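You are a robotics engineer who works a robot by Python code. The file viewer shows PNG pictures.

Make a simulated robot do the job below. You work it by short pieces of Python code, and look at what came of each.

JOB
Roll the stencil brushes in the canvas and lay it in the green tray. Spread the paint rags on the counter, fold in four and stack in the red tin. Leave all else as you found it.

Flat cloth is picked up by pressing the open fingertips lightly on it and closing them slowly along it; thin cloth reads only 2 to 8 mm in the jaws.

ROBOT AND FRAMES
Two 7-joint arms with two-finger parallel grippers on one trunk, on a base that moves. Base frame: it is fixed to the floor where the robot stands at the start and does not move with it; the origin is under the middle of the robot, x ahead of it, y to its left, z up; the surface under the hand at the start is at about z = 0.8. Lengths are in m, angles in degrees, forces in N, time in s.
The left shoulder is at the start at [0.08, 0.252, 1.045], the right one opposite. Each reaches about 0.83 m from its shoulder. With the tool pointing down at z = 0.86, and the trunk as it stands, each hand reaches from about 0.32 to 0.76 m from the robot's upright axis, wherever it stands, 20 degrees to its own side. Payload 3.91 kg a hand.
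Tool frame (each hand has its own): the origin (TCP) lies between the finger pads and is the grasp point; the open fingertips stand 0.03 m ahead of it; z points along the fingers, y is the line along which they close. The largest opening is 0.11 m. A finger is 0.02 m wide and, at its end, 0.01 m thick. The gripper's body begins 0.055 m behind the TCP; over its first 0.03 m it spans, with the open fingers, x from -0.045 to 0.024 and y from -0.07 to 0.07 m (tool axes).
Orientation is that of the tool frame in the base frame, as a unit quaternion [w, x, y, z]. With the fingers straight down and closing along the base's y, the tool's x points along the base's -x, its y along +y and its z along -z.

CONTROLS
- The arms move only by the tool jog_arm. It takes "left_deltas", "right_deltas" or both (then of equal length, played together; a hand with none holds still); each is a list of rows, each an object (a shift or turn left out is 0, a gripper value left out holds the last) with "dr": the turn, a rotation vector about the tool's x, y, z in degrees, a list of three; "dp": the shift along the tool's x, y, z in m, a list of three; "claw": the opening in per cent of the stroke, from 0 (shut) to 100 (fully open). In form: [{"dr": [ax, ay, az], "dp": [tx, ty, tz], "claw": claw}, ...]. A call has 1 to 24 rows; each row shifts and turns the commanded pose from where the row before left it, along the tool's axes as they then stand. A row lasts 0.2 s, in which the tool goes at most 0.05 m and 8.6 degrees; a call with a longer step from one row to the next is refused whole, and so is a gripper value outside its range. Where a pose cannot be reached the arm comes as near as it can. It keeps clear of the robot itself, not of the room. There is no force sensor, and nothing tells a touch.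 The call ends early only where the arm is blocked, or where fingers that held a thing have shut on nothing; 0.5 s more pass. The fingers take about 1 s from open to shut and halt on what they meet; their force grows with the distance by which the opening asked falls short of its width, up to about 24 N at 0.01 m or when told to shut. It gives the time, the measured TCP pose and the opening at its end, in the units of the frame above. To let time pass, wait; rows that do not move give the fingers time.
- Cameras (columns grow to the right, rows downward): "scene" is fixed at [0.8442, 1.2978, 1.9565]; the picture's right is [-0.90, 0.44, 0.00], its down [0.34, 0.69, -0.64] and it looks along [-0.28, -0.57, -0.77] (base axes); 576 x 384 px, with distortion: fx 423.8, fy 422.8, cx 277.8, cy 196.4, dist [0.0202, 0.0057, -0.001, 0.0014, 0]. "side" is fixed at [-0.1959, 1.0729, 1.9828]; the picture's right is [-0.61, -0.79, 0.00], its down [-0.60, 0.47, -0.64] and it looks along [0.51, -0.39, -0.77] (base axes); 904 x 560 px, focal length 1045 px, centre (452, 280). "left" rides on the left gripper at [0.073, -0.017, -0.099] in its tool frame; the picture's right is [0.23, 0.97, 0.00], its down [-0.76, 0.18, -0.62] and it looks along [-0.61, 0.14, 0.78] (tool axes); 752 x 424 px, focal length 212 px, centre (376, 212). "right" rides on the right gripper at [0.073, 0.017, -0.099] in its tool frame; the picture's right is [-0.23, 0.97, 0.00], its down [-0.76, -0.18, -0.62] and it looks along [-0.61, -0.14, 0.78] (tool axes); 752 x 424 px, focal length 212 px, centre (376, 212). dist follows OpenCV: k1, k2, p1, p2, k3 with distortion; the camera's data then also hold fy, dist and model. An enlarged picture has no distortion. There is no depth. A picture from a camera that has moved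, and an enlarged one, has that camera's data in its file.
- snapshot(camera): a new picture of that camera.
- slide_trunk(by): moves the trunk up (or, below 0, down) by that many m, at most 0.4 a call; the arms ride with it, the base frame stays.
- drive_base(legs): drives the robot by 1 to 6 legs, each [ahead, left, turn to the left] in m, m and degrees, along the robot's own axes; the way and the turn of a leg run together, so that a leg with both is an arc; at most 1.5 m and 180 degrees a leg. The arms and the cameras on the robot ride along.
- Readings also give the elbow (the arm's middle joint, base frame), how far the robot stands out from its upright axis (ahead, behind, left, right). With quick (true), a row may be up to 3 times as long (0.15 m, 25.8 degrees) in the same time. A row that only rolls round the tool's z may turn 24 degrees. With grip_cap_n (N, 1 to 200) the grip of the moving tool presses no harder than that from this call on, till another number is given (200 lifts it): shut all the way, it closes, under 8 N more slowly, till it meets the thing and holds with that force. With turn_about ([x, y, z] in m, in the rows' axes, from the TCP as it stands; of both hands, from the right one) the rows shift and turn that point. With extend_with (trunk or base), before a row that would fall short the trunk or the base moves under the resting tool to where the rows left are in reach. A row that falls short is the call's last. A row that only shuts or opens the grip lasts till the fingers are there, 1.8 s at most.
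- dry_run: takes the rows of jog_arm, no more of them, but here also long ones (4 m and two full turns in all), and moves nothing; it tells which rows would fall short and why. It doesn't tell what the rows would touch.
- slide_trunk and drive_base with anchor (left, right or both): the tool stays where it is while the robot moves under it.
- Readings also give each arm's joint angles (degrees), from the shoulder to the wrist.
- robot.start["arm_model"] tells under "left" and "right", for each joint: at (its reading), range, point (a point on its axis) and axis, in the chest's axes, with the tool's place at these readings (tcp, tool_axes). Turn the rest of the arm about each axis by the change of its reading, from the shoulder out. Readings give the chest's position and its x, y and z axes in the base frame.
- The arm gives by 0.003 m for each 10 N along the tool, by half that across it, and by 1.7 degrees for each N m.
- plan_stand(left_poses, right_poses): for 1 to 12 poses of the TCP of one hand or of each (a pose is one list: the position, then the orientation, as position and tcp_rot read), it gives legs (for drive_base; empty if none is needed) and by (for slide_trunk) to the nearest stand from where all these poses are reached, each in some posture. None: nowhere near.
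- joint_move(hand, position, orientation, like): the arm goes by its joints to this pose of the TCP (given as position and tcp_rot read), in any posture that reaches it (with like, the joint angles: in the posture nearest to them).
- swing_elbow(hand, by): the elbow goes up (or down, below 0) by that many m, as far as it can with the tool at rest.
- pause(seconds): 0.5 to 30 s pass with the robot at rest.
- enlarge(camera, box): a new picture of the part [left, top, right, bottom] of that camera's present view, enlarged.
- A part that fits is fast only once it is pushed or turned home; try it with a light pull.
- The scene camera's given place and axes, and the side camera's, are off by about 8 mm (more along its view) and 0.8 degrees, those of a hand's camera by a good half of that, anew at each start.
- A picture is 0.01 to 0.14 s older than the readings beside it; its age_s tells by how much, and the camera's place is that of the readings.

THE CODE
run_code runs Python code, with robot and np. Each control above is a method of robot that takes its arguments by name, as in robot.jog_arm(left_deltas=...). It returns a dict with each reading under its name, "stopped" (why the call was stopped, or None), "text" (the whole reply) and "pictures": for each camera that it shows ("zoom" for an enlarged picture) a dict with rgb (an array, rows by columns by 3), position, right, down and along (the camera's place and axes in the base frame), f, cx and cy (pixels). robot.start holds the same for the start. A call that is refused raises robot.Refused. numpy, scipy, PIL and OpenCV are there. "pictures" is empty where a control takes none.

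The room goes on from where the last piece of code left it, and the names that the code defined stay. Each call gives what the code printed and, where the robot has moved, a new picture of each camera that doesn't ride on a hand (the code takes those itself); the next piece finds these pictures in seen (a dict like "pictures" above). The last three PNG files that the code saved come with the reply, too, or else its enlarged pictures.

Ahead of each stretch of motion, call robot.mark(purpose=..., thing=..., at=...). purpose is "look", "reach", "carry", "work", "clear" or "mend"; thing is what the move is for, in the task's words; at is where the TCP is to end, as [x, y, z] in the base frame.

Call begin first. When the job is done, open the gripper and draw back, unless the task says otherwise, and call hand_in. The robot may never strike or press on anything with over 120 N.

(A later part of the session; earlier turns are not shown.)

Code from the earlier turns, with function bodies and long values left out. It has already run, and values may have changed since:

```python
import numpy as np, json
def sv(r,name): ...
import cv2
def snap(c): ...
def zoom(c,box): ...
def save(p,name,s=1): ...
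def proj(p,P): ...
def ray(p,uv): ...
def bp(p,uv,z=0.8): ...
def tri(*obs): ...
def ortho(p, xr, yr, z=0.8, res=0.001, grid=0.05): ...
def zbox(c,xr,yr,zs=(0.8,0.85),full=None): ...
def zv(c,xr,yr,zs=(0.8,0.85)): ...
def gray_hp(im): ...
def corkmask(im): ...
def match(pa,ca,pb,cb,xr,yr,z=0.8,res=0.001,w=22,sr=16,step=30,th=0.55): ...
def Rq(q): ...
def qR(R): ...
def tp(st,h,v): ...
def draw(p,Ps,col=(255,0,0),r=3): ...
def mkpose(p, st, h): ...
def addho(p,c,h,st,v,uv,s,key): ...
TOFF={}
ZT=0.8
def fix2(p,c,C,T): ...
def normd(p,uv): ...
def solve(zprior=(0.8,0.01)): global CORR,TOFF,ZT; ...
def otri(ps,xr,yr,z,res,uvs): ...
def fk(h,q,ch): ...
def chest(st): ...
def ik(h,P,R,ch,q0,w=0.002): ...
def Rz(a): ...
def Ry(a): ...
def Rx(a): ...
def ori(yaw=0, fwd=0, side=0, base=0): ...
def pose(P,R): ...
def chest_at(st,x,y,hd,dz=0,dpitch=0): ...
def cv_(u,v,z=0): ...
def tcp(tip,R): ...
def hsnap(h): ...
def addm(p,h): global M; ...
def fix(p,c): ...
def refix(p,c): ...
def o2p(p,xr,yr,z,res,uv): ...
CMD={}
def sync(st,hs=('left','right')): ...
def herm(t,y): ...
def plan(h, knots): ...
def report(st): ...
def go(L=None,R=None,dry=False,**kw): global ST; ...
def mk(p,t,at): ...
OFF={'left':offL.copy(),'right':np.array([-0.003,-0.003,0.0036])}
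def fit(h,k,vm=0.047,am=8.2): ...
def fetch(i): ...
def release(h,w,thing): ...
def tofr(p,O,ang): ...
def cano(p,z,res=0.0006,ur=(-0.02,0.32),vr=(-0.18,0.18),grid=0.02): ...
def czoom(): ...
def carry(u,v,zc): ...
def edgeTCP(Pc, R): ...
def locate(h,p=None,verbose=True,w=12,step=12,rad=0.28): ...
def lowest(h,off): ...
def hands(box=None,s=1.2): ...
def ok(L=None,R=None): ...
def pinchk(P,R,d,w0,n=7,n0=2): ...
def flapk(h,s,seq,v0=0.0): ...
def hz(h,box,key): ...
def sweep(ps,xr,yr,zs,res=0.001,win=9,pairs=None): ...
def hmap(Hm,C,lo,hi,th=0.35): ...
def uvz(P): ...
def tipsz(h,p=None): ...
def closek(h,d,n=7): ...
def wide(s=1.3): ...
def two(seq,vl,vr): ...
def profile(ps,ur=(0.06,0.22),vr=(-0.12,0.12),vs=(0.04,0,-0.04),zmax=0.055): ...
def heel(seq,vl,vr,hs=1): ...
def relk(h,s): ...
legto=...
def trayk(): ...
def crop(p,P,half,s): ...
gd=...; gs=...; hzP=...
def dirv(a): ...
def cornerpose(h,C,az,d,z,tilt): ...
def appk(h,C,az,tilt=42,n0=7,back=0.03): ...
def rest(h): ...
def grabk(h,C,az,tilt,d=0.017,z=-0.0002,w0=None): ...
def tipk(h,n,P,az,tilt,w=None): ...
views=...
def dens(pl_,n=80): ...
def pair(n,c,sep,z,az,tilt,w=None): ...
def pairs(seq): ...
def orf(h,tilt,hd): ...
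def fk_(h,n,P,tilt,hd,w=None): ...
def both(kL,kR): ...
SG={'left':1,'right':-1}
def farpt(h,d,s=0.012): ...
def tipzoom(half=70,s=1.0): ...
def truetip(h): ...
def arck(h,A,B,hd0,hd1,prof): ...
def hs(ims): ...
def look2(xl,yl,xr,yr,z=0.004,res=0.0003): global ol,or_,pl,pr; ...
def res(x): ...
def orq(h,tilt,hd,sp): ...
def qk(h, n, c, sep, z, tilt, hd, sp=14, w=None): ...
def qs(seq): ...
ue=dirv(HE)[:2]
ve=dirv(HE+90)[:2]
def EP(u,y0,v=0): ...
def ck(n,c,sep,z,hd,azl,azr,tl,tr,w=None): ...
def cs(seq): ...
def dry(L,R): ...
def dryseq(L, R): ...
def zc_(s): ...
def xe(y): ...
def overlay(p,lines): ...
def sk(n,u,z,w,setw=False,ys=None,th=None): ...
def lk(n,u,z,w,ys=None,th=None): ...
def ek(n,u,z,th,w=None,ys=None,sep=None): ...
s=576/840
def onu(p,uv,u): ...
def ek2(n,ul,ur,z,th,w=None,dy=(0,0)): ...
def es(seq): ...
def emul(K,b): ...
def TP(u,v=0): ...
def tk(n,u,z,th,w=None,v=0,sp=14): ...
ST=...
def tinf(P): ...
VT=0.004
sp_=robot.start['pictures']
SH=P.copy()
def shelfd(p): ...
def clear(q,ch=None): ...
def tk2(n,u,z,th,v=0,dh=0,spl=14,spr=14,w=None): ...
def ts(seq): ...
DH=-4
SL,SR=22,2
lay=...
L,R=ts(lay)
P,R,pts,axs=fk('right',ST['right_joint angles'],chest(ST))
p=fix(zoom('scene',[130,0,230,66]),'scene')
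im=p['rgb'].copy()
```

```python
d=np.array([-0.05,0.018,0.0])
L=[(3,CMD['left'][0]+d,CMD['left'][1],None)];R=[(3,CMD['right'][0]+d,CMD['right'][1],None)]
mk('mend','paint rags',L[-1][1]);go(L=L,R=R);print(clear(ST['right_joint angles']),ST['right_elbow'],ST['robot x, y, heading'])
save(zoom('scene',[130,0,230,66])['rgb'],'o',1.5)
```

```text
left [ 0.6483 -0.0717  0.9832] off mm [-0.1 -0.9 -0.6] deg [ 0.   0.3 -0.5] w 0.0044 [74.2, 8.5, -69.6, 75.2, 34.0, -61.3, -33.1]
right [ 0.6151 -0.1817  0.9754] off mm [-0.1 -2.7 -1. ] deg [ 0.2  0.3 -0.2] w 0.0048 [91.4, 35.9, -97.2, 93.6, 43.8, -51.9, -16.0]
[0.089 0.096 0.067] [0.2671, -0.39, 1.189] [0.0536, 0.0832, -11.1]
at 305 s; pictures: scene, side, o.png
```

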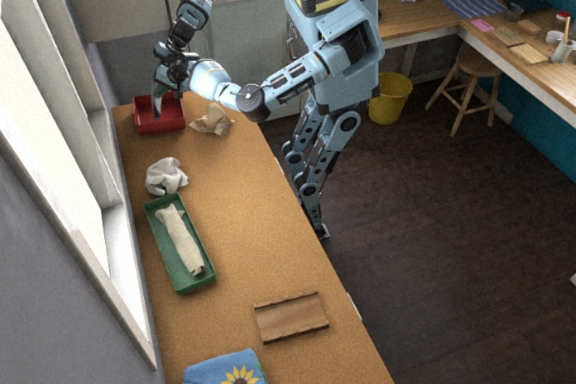

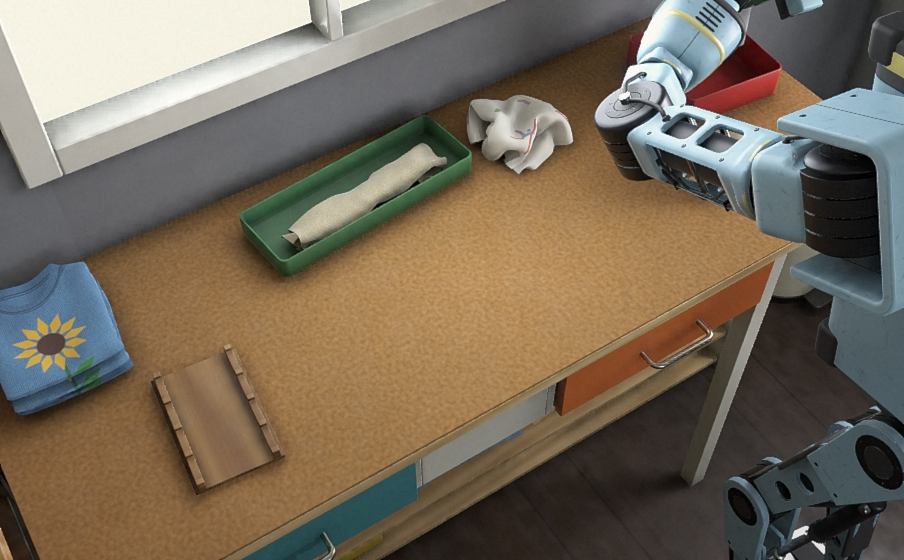

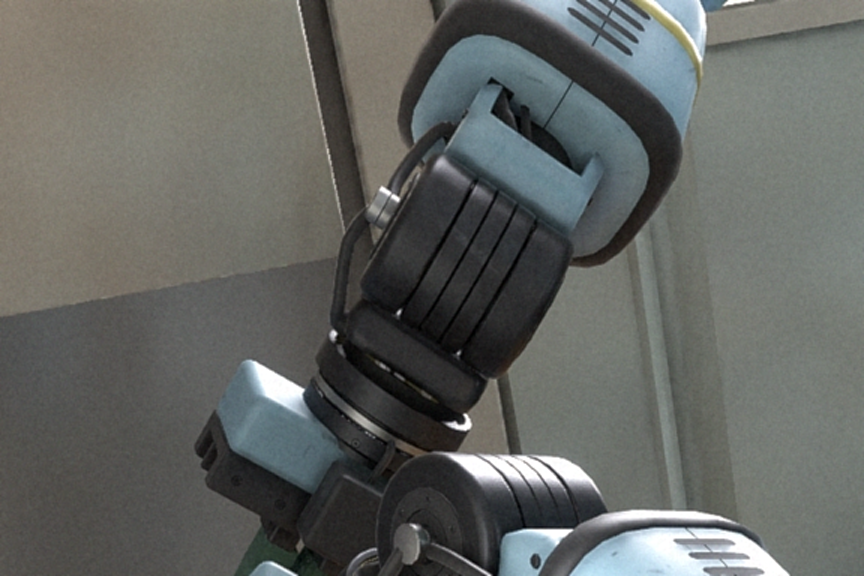

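```python
def shelfs(p):
    d=np.atleast_2d(p)-SH;q=np.stack([-(d[:,:2]@ue),d[:,:2]@ve,-d[:,2]],1)
    return np.linalg.norm(np.maximum(q,0),axis=1)+np.minimum(q.max(1),0)
def hull(q,ch,h='right'):
    P,R,pts,axs=fk(h,q,ch);w=pts[5];a=axs[4]*np.sign(axs[4]@(w-pts[3]));b=axs[5];c=np.cross(a,b)
    an=np.linspace(0,2*np.pi,24,endpoint=False);se=lambda x:np.sign(x)*abs(x)**0.55
    out=[w-a*t+b*hb*se(np.cos(t2))+c*hc*se(np.sin(t2)) for t,hb,hc in((0.058,0.058,0.05),(0.075,0.064,0.055),(0.11,0.062,0.054),(0.15,0.052,0.046),(0.22,0.045,0.045),(0.3,0.06,0.06)) for t2 in an]
    out+=[w+b*sb*0.04+0.04*(a*np.cos(t2)+c*np.sin(t2)) for sb in(-1,1) for t2 in an]
    cam=[P+R@(np.array([0.073,0.017*(-SG[h]),-0.099])+0.02*np.array([i,j,k])) for i in(-1,1) for j in(-1,1) for k in(-1,1)]
    return np.array(out),np.array(cam)
def clear(q,ch=None):
    o,c=hull(q,ch or chest(ST));return np.round([shelfs(o).min(),shelfs(c).min()],3)
for q in([95.9,33.0,-97.6,81.4,61.1,-44.4,-32.4],[92.4,32.7,-97.4,79.3,56.4,-40.4,-31.3],[92.6,30.7,-97.7,79.3,51.4,-45.7,-25.3],ST['right_joint angles']): print(clear(q))
p=fix(zoom('scene',[130,0,230,66]),'scene');im=p['rgb'].copy()
for Q in hull(ST['right_joint angles'],chest(ST))[0]:
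    q=proj(p,Q);cv2.circle(im,(int(q[0]),int(q[1])),1,(0,255,0),-1)
save(im,'o',1.5)
for DH,SL,SR,th in((-4,22,2,41),(-6,24,0,48),(-8,26,-2,50)):
  lay=[(4,0.0,0.15,th,VT+0.004,DH,SL,SR),(3,0.05,0.124,th,VT+0.002,DH,SL,SR),(2,0.04,0.10,th-2,VT+0.002,DH,SL,SR),(3,0.002,0.064,34,VT+0.004,DH,SL,SR),(2,-0.026,0.036,24,VT+0.005,DH,SL,SR),(2,-0.036,0.02,20,VT+0.005,DH,SL,SR)]
  L,R=ts(lay)
  for q0 in(ST['right_joint angles'],[60,20,-40,79,20,-65,-30]):
    q=q0;o=[]
    for k in R:
        q,err,el=ik('right',k[1],k[2],chest(ST),q);o.append(clear(q).tolist())
    print(DH,th,round(el[2],2),o)
```

```text
[-0.016  0.01 ]
[-0.015  0.038]
[-0.011  0.034]
[0.021 0.035]
-4 41 1.14 [[0.028, 0.043], [0.0, 0.061], [0.002, 0.081], [0.019, 0.11], [0.023, 0.126], [0.021, 0.138]]
-4 41 1.03 [[0.041, 0.043], [0.025, 0.061], [0.033, 0.081], [0.053, 0.11], [0.051, 0.126], [0.053, 0.138]]
-6 48 1.14 [[0.042, 0.06], [0.019, 0.076], [0.021, 0.094], [0.022, 0.11], [0.027, 0.125], [0.028, 0.136]]
-6 48 1.03 [[0.063, 0.06], [0.045, 0.076], [0.055, 0.094], [0.059, 0.11], [0.059, 0.125], [0.059, 0.136]]
-8 50 1.13 [[0.052, 0.071], [0.033, 0.083], [0.035, 0.1], [0.03, 0.111], [0.032, 0.125], [0.036, 0.136]]
-8 50 1.03 [[0.075, 0.071], [0.059, 0.083], [0.067, 0.1], [0.068, 0.111], [0.068, 0.125], [0.067, 0.136]]
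at 305 s; pictures: o.png
```

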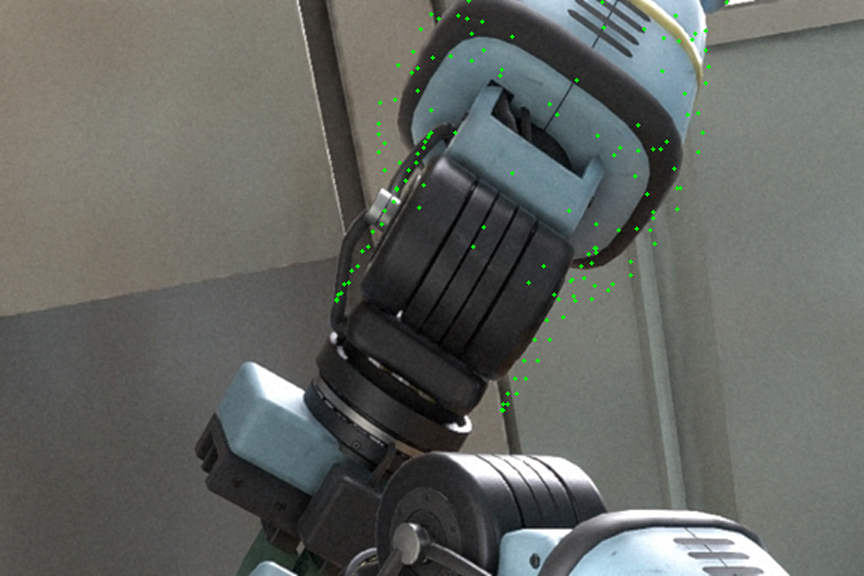

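```python
mk('mend','paint rags',CMD['right'][0])
st=robot.swing_elbow(hand='right',by=-0.13);ST=st;print(st['stopped'],st['right_elbow'],st['right_joint angles'],clear(st['right_joint angles']));report(st)
DH,SL,SR,th=-6,24,0,48
lay=[(4,0.01,0.145,th,VT+0.003,DH,SL,SR),(3,0.05,0.124,th,VT+0.001,DH,SL,SR),(2,0.04,0.10,th-2,VT+0.001,DH,SL,SR),(3,0.002,0.064,34,VT+0.004,DH,SL,SR),(2,-0.026,0.036,24,VT+0.006,DH+1,SL-2,SR+1),(2,-0.036,0.02,20,VT+0.006,DH+1,SL-2,SR+1)]
L,R=ts(lay[:2])
if dry(L,R):
    mk('carry','paint rags',L[-1][1]);go(L=L,R=R);print(clear(ST['right_joint angles']),ST['right_elbow'])
    pl,ol=locate('left');pr,or_=locate('right');hands();views((0.55,0.77),(-0.25,-0.03),(0.8,0.95))
```

```text
None [0.232, -0.3491, 1.0572] [60.2, 28.5, -51.7, 93.6, 30.8, -69.8, -42.8] [0.035 0.035]
left [ 0.6483 -0.0723  0.9839] off mm [-0.1 -1.5  0.1] deg [ 0.   0.1 -0.5] w 0.0044 [74.2, 8.5, -69.6, 75.1, 34.0, -61.2, -33.1]
right [ 0.6151 -0.1822  0.9753] off mm [-0.1 -3.2 -1.1] deg [ 0.2  0.1 -0.1] w 0.0048 [60.2, 28.5, -51.7, 93.6, 30.8, -69.8, -42.8]
7 every row is in reach
left [ 0.7066 -0.086   0.9463] off mm [-0.6 -1.9 -0.8] deg [ 0.1  0.2 -0.5] w 0.0044 [74.3, 4.6, -70.9, 53.2, 48.7, -34.5, -57.1]
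right [ 0.6715 -0.1914  0.9396] off mm [-0.9 -2.2 -0.2] deg [0.2 0.4 0.2] w 0.0048 [62.7, 18.1, -56.4, 75.4, 11.5, -66.5, -33.8]
[0.038 0.074] [0.2659, -0.2959, 1.053]
few matches 0
few matches 3
at 309 s; pictures: scene, side, hands.png, g.png
```

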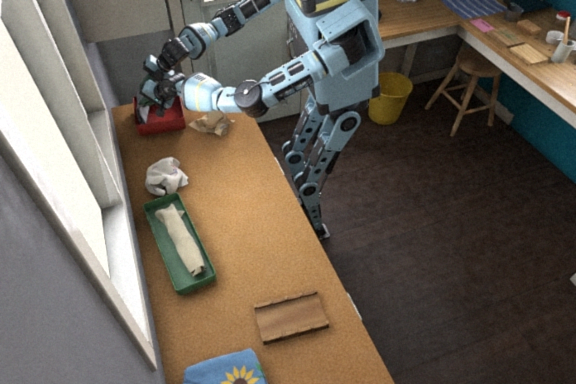

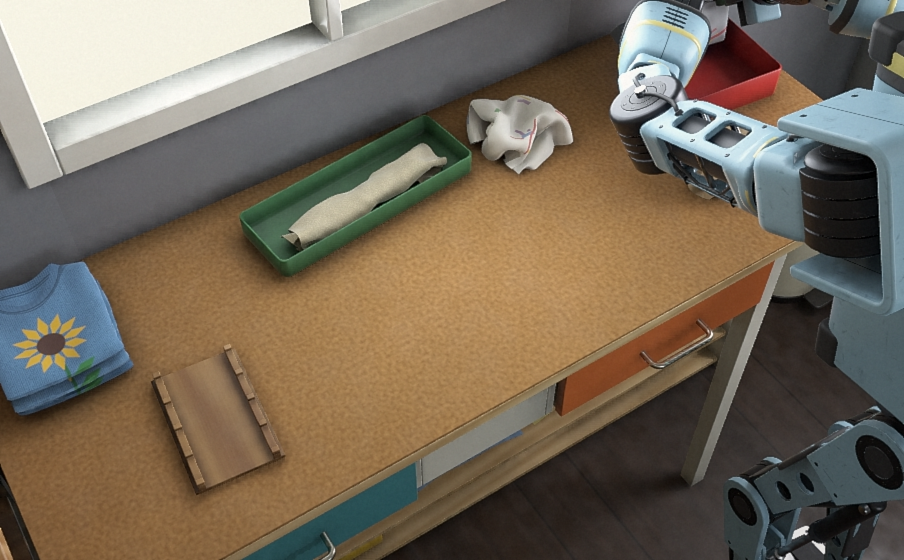

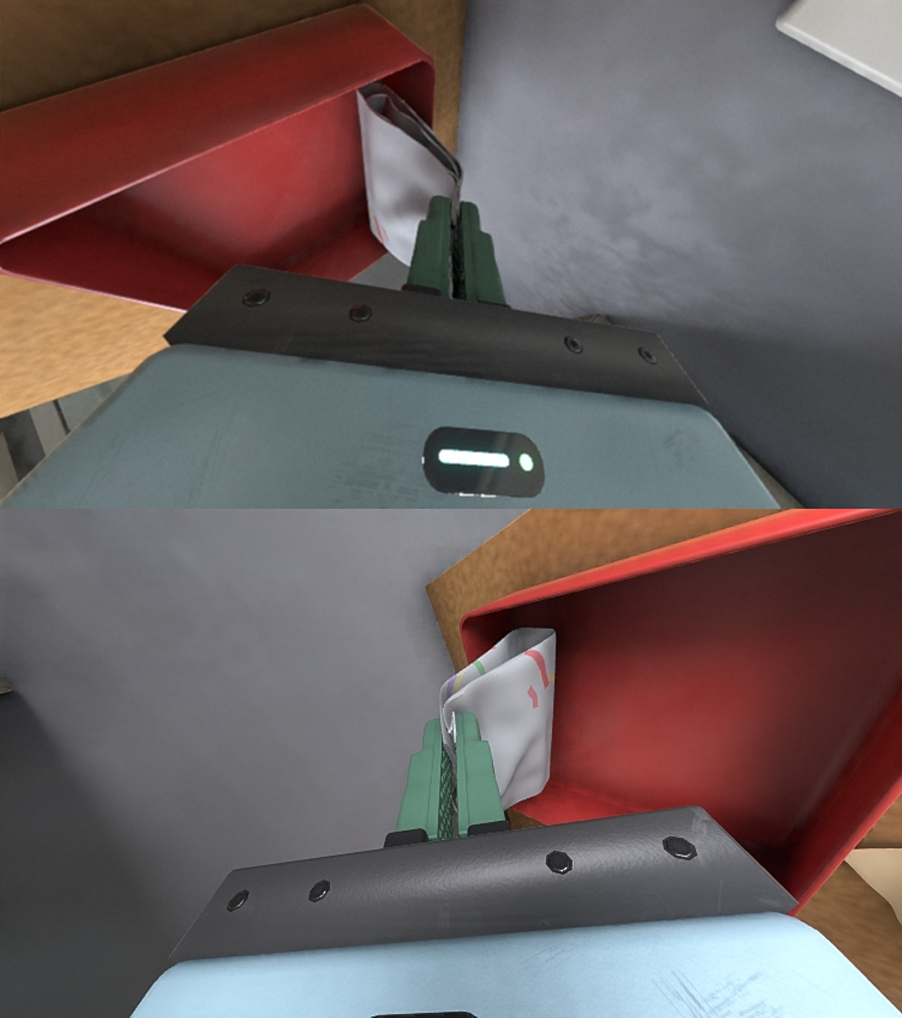

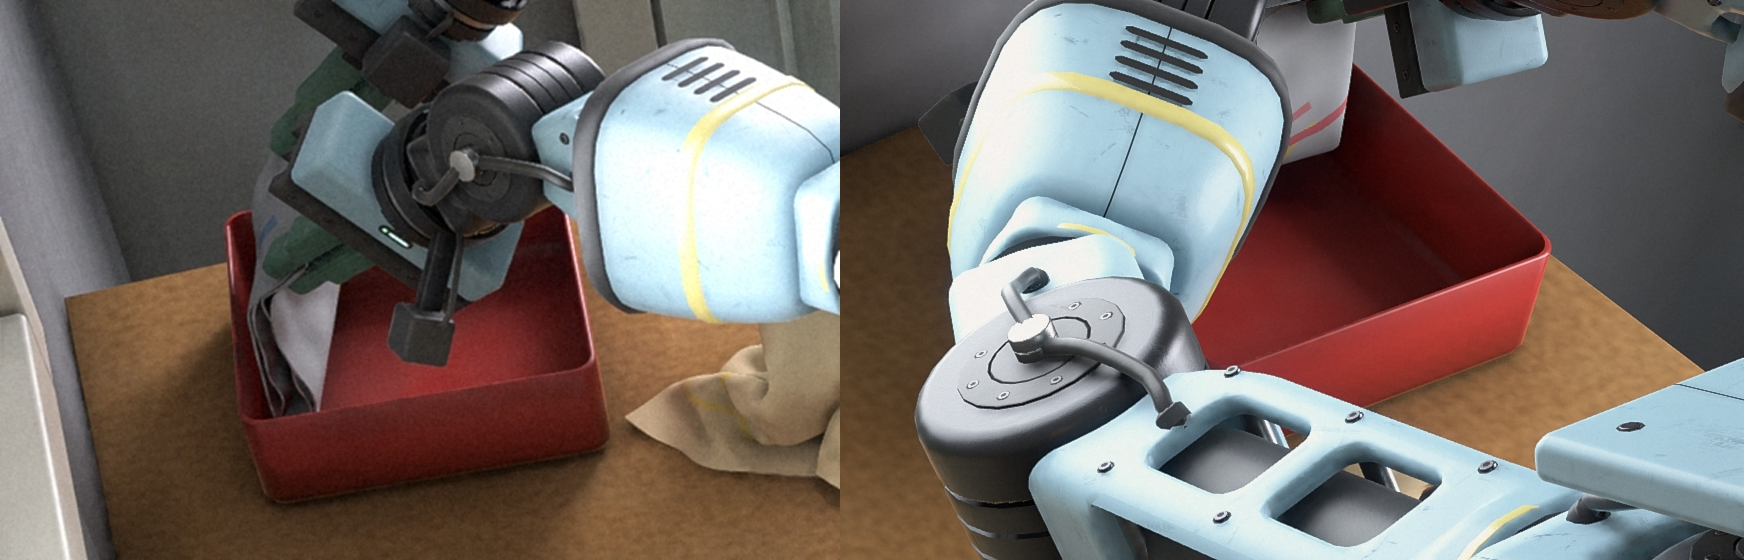

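```python
L,R=ts(lay[2:])
if dry(L,R):
    mk('carry','paint rags',L[-1][1]);go(L=L,R=R);print(clear(ST['right_joint angles']),ST['right_elbow'])
    hands();views((0.55,0.77),(-0.25,-0.03),(0.8,0.9))
```

```text
9 every row is in reach
left [ 0.6314 -0.0681  0.8517] off mm [-1.6 -2.2  0.8] deg [-0.2  0.3 -0.4] w 0.0044 [70.3, 1.4, -70.7, 47.8, 62.8, -52.9, -59.2]
right [ 0.5996 -0.1735  0.8434] off mm [-1.7 -2.1 -0.5] deg [ 0.3 -0.1 -0.1] w 0.0051 [58.5, 16.5, -54.3, 70.1, 31.6, -76.6, -43.7]
[0.053 0.138] [0.2551, -0.286, 1.0339]
at 311 s; pictures: scene, side, hands.png, g.png
```

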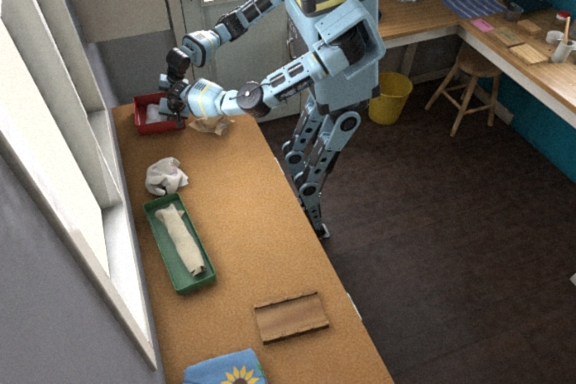

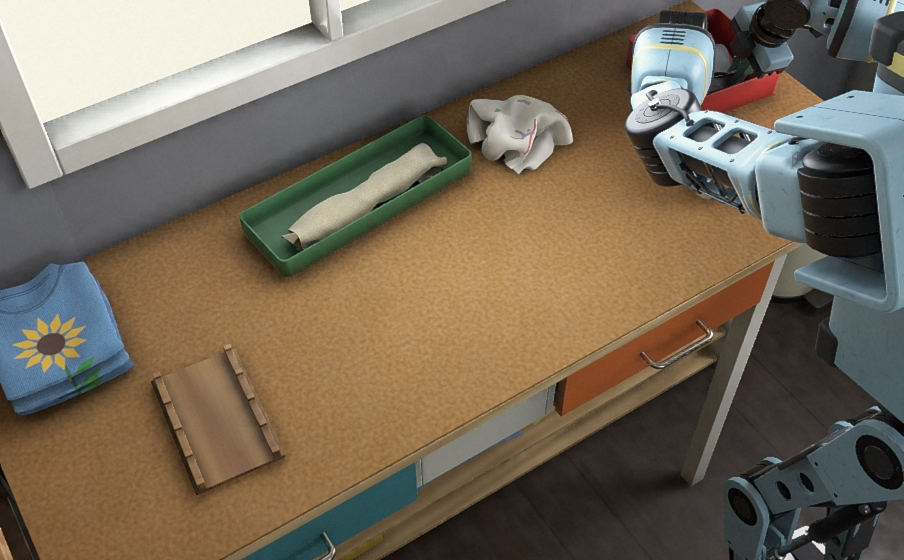

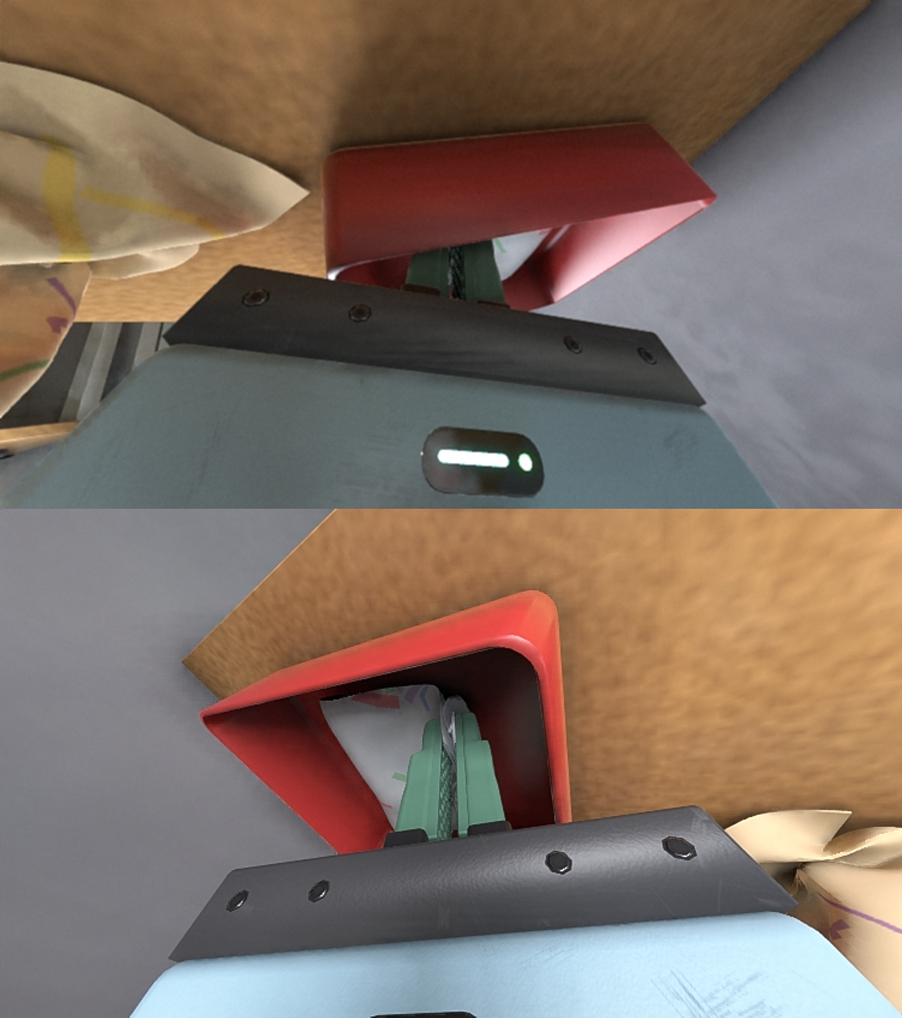

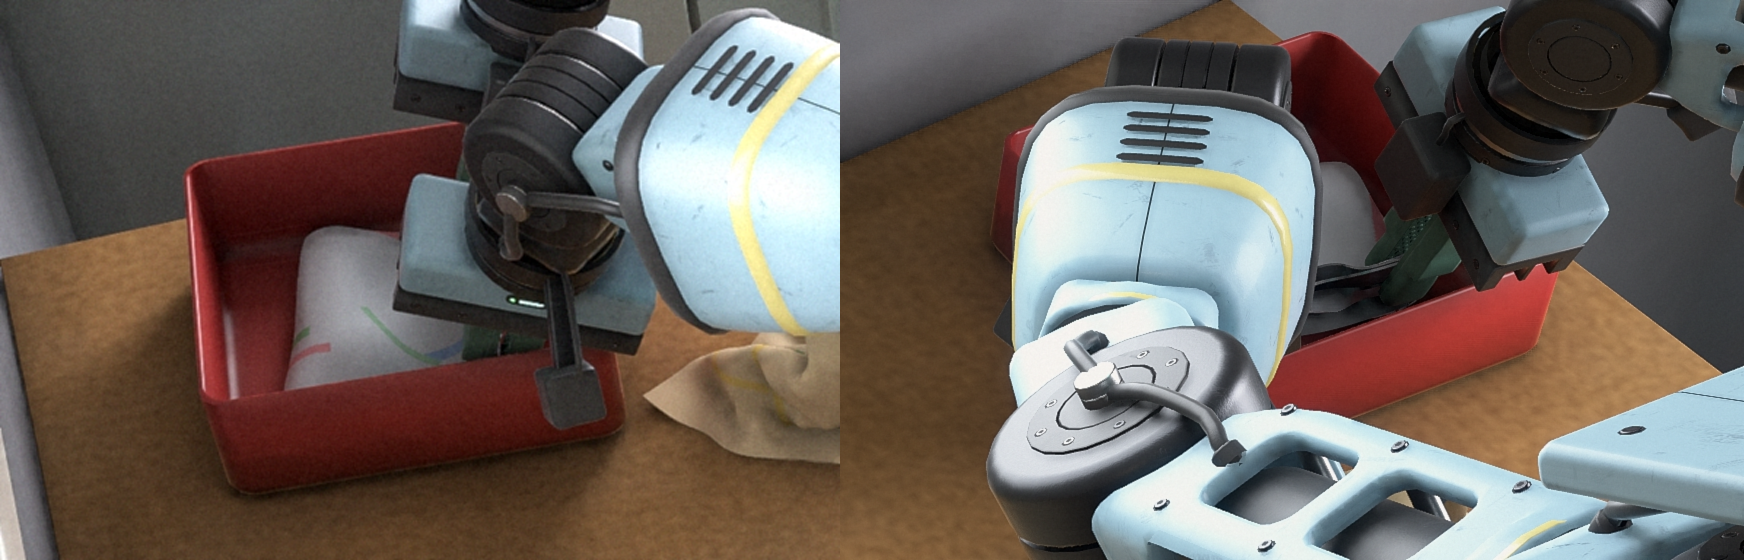

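```python
L,R=ts([(2,-0.038,0.022,20,VT+0.006,-5,22,1,0.026),(1,-0.038,0.022,20,VT+0.006,-5,22,1),(3,-0.049,0.06,20,VT+0.007,-5,22,1),(3,-0.075,0.115,24,VT+0.012,-5,22,1)])
print([clear(ik('right',k[1],k[2],chest(ST),ST['right_joint angles'])[0]) for k in R])
if dry(L,R):
    mk('clear','paint rags',L[-1][1]);go(L=L,R=R);print(clear(ST['right_joint angles']),ST['right_elbow'])
    hands();views((0.55,0.77),(-0.25,-0.03),(0.8,0.9))
```

```text
[array([0.054, 0.135]), array([0.054, 0.135]), array([0.047, 0.099]), array([0.06 , 0.067])]
9 every row is in reach
left [ 0.5935 -0.0511  0.9435] off mm [-0.8  0.5 -1.7] deg [-0.3  0.2 -0.2] w 0.0255 [73.5, 13.8, -72.0, 79.3, 55.6, -62.6, -39.1]
right [ 0.5613 -0.1606  0.9375] off mm [-1.2 -3.5 -0.6] deg [0.2 0.5 0.1] w 0.026 [59.2, 22.7, -52.4, 93.5, 31.9, -91.9, -36.4]
[0.057 0.065] [0.2441, -0.3192, 1.0432]
at 313 s; pictures: scene, side, hands.png, g.png
```

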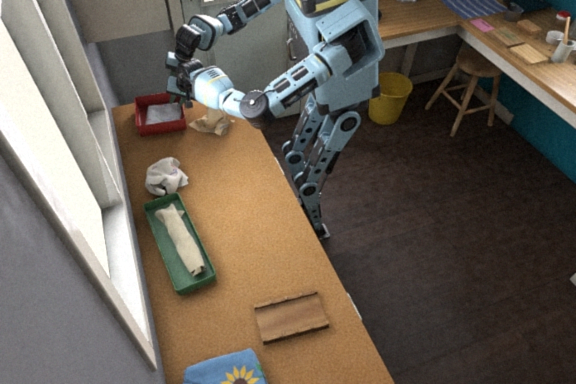

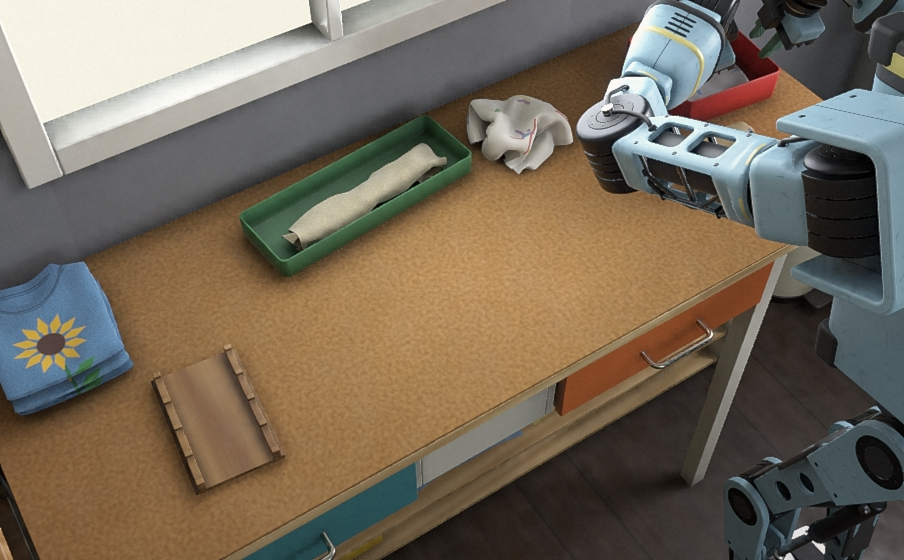

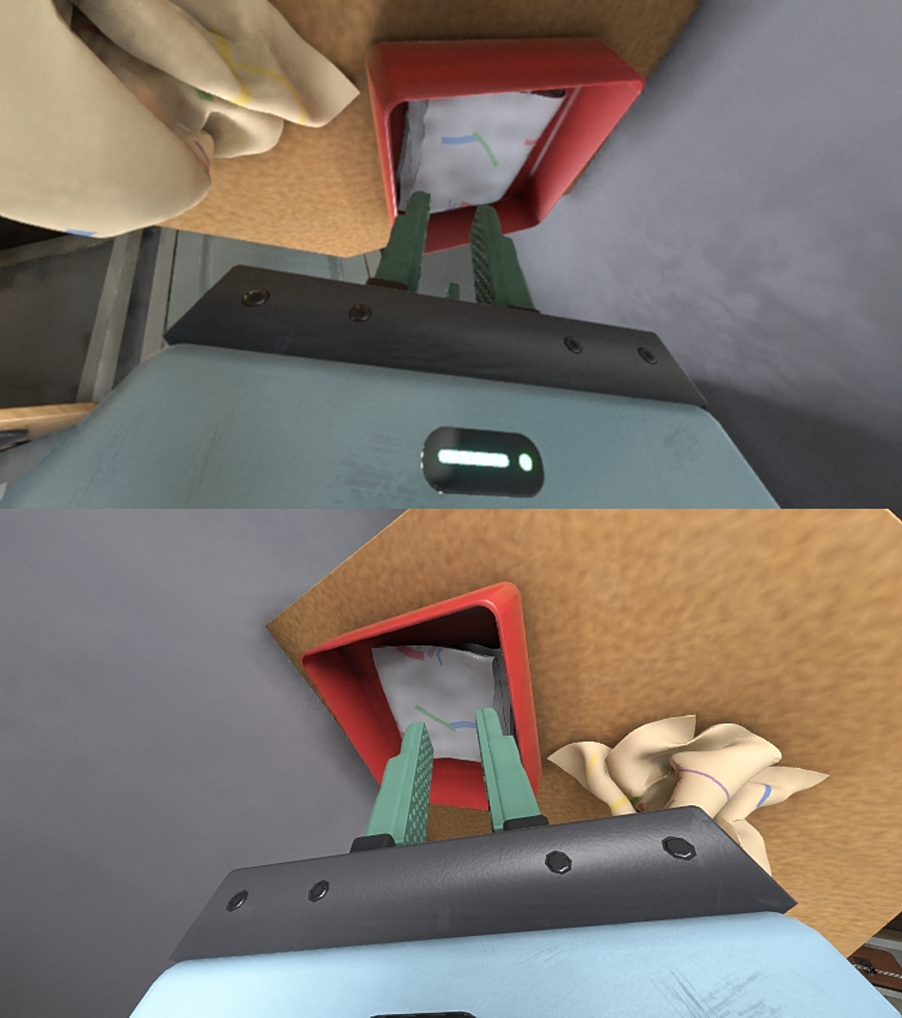

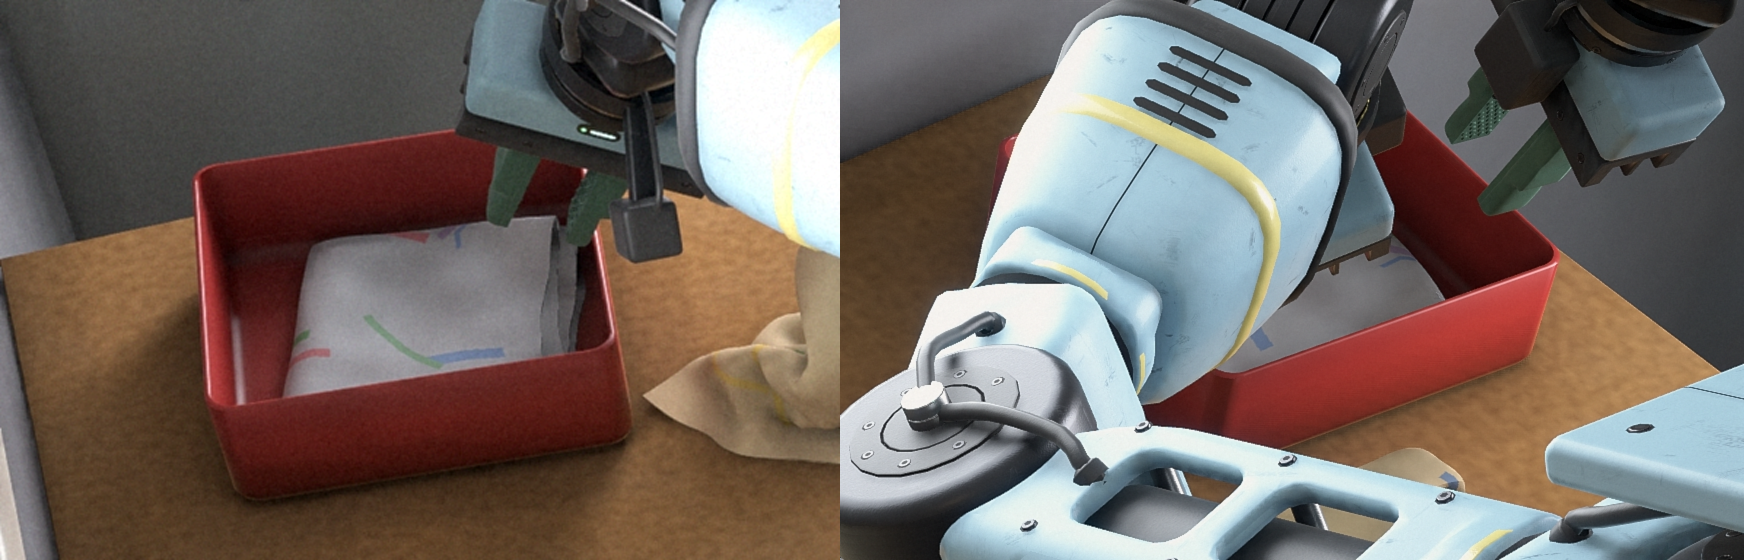

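```python
pl,ol=locate('left');pr,or_=locate('right')
TR=hzP('right',pr,(0.48,-0.02,0.83),135);TL=hz('left',[0,0,320,200],pl['key'])
save(TR['rgb'],'a',2);save(TL['rgb'],'b',1.5)
views((0.37,0.59),(-0.11,0.08),(0.8,0.9));tanS,tanD=gs,gd
```

```text
left n 87 tip offset mm [-0.8  4.3 -3.2] rot [ 0.51 -0.47 -0.5 ] sd [0.8 0.4 0.7] rms 0.17
right n 141 tip offset mm [0.  2.7 6.6] rot [-0.05 -0.01 -0.34] sd [0.2 0.2 0.2] rms 0.16
at 313 s; pictures: a.png, b.png, g.png
```

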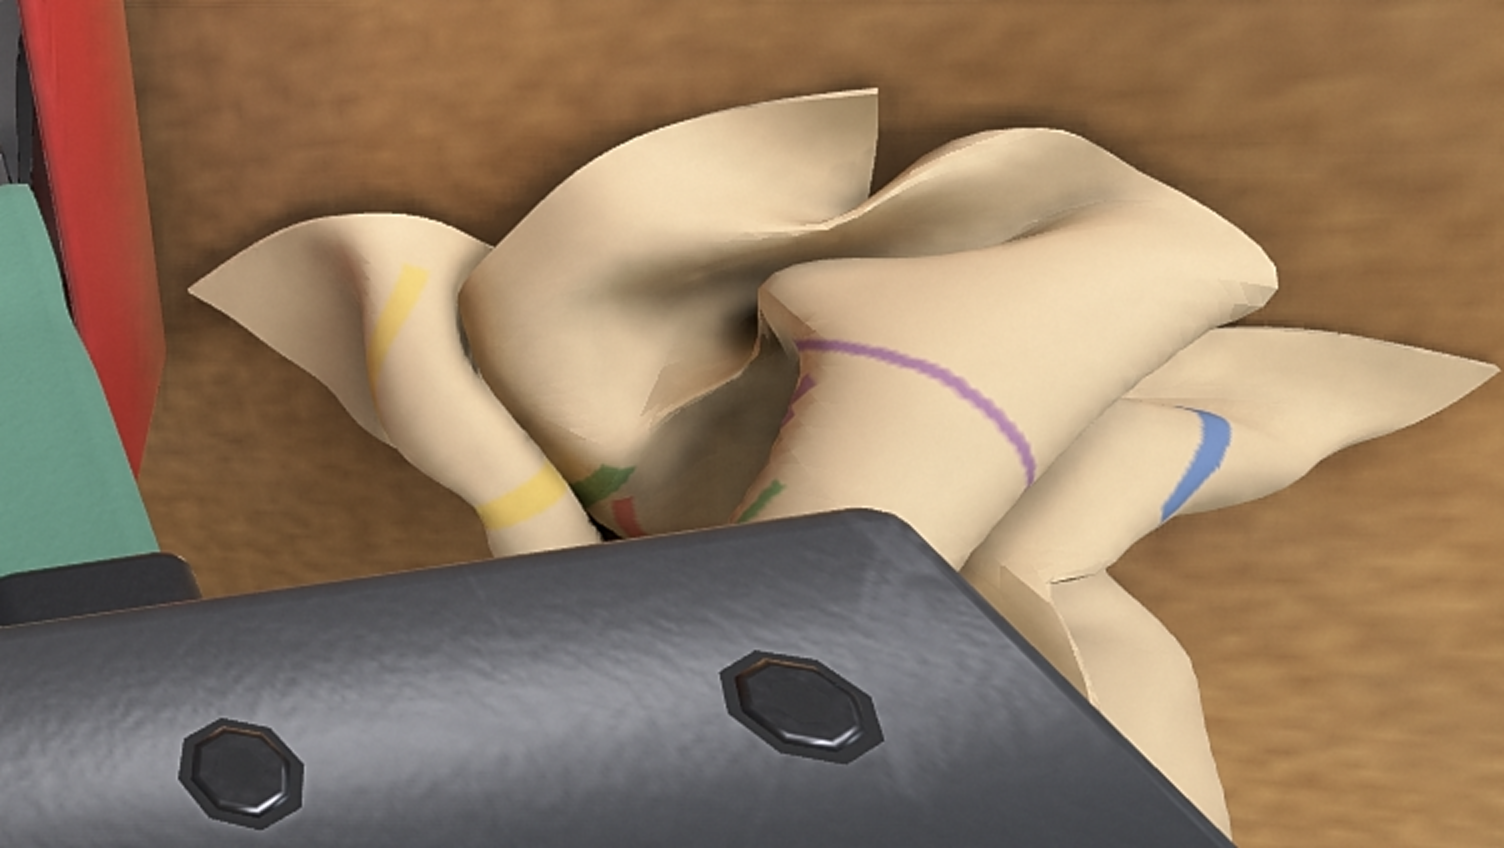

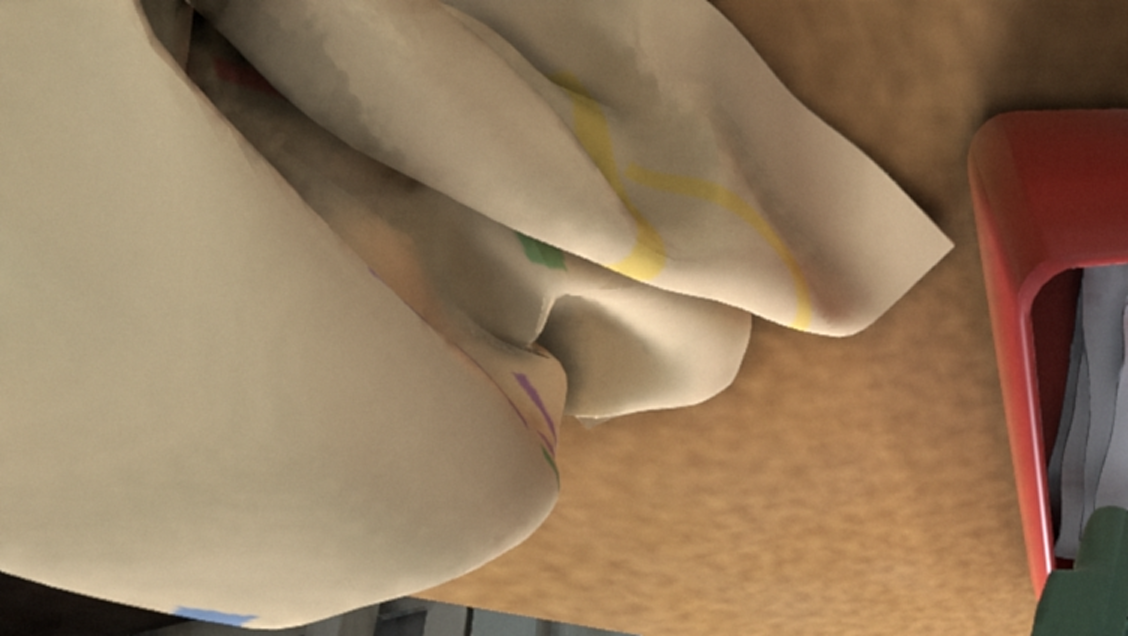

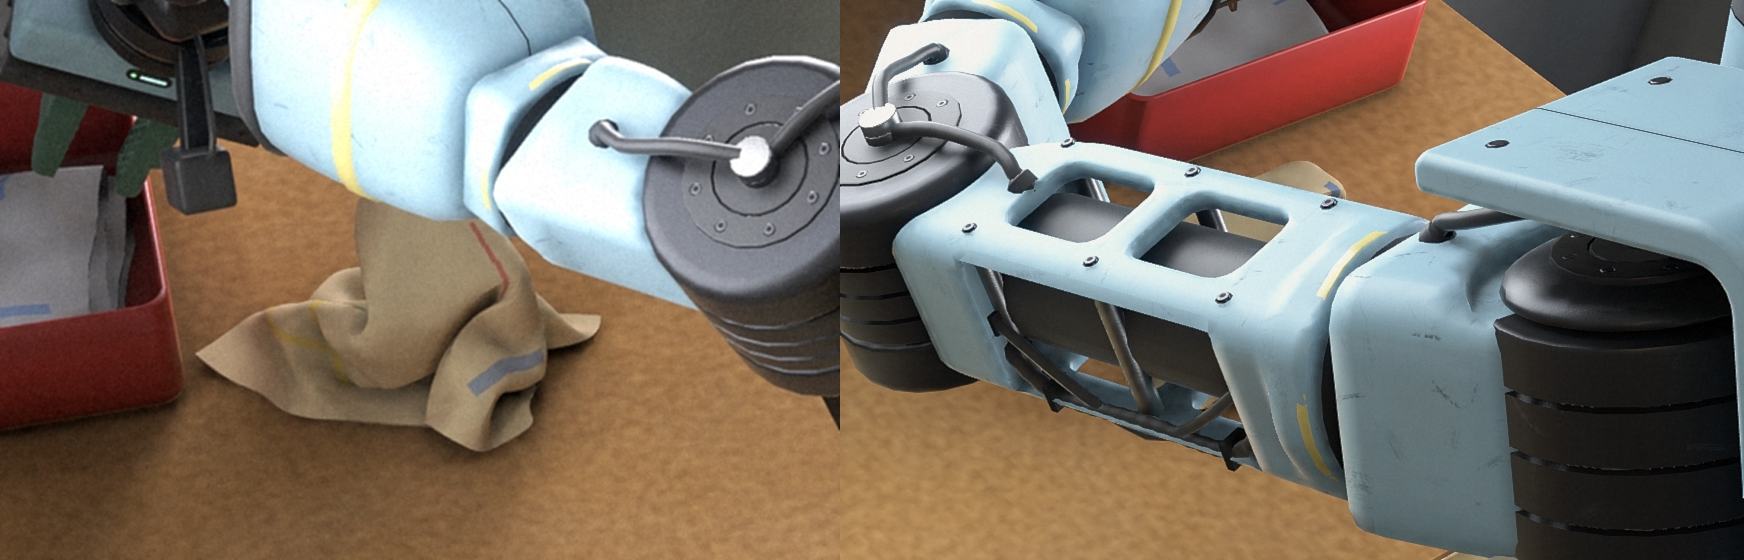

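```python
print('B',tri((TR,(1500/2,368/2)),(tanS,(601*s,316*s))))
print('A',tri((TR,(188/2,290/2)),(tanS,(196*s,353*s)),(TL,(953/1.5,244/1.5))))
print('C',tri((TR,(877/2,90/2)),(TL,(592/1.5,424/1.5))),bp(TR,(877/2,90/2),ZT+0.004))
b=sp_['right'];b['key']='R0x';TOFF['R0x']=np.r_[0,0.002,0.005,0,0,0];b=fix(b,'right')
save(hs([ortho(TR,(0.35,0.60),(-0.13,0.10),ZT+0.004,0.0003,0.02),ortho(b,(0.35,0.60),(-0.13,0.10),ZT+0.004,0.0003,0.02)]),'o')
```

```text
B (array([0.39052733, 0.00368458, 0.80234426]), [0.0001, 0.0001])
A (array([ 0.57120848, -0.04881088,  0.80664594]), [0.0003, 0.0005, 0.0005])
C (array([ 0.45963326, -0.06837528,  0.80411953]), [0.0006, 0.0006]) [ 0.45921379 -0.06874905  0.80518311]
at 313 s; pictures: o.png
```

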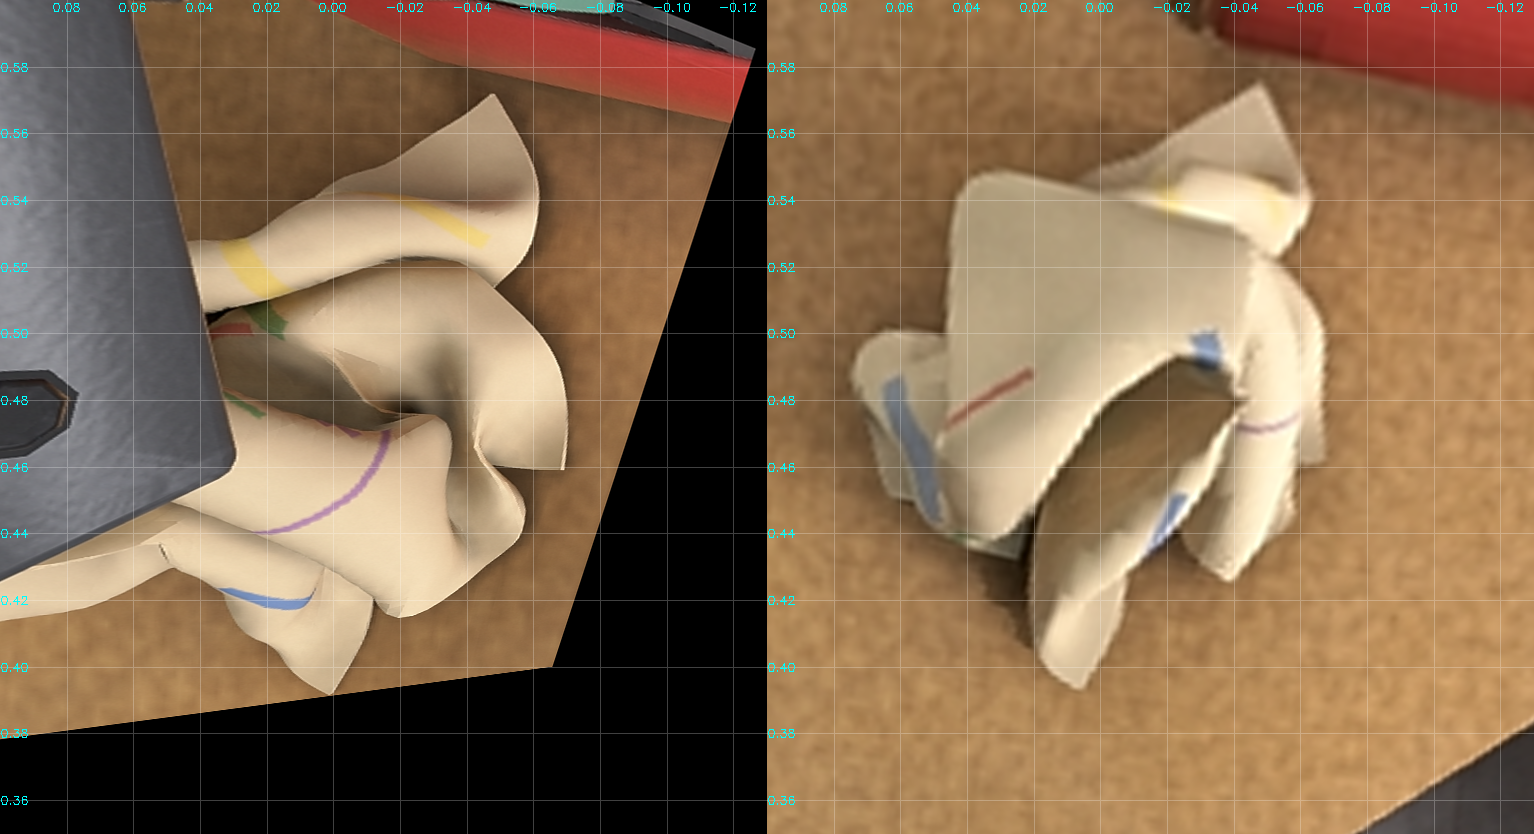

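```python
CB=np.array([0.3905,0.003]);CC=np.array([0.4595,-0.0686]);AB=-8
mk('reach','paint rags',(0.375,0.005,0.84))
st=robot.drive_base(legs=[legto(-0.032,0.17,-5.1)]);ST=st;sync(st);print(st['robot x, y, heading'],st['stopped'],truetip('left'),truetip('right'),clear(st['right_joint angles']))
OFF['left']=np.array([-0.003,0.001,-0.002]);OFF['right']=np.array([0.001,0.001,0.006])
L=[tipk('left',6,(0.42,0.06,0.115),-62,30),tipk('left',5,(0.36,0.015,0.06),-25,36),(3,)+cornerpose('left',CB,AB,-0.016,0.014,40)+(None,)]
R=[tipk('right',6,(0.455,-0.10,0.115),65,26),tipk('right',5,(0.425,-0.125,0.075),56,32),tipk('right',3,(0.42,-0.125,0.06),54,34)]
L,R=both(L,R);print([k[0] for k in L],[clear(ik('right',k[1],k[2],chest(ST),ST['right_joint angles'])[0]) for k in R]);dry(L,R)
```

```text
[-0.0326, 0.1736, -5.4] None [0.52663262 0.08065966 0.91471657] [ 0.50911344 -0.01798098  0.91486044] [0.192 0.198]
[7, 5, 3] [array([0.087, 0.149]), array([0.116, 0.206]), array([0.132, 0.225])]
15 every row is in reach
at 315 s; pictures: scene, side
```

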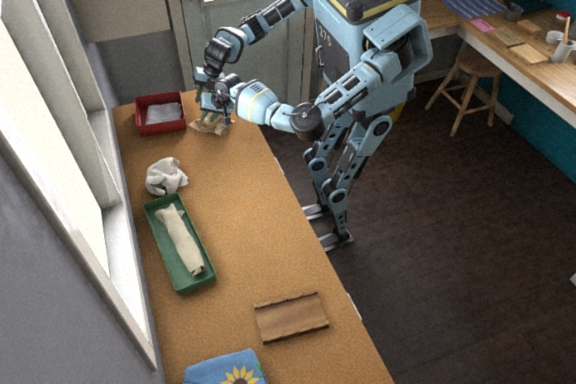

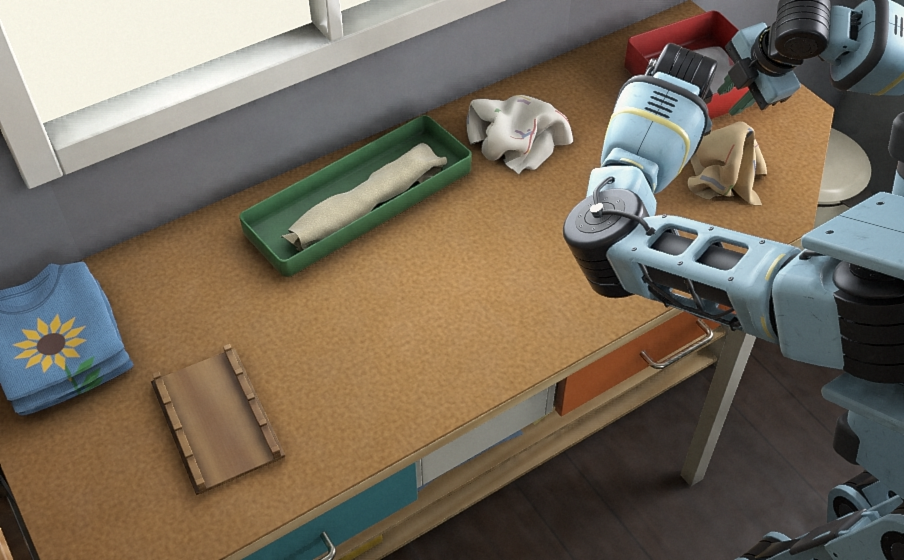

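```python
go(L=L,R=R);print(clear(ST['right_joint angles']))
look2((0.35,0.47),(-0.06,0.06),(0.41,0.53),(-0.12,0.0),z=0.003,res=0.0002);print(lowest('left',ol));tipzoom(130)
```

```text
left [0.3655 0.0064 0.8469] off mm [-0.6  0.6  0.3] deg [ 0.1 -0.1  0.1] w 0.0255 [45.0, -8.4, -74.6, 81.2, -8.3, -86.1, 72.9]
right [ 0.4091 -0.1394  0.8811] off mm [-0.   0.2  1. ] deg [0.2 0.1 0.2] w 0.026 [29.3, 40.7, -21.5, 99.8, 65.0, -72.8, -37.7]
[0.132 0.225]
left n 267 tip offset mm [-3.3  0.4 -0.6] rot [-0.1  -0.23 -1.42] sd [0.1 0.2 0.1] rms 0.13
right n 129 tip offset mm [1.9 2.4 7.3] rot [-0.05 -0.04  0.08] sd [0.3 0.3 0.3] rms 0.13
[15.7, 15.8]
at 319 s; pictures: scene, side, o2.png, tips.png
```

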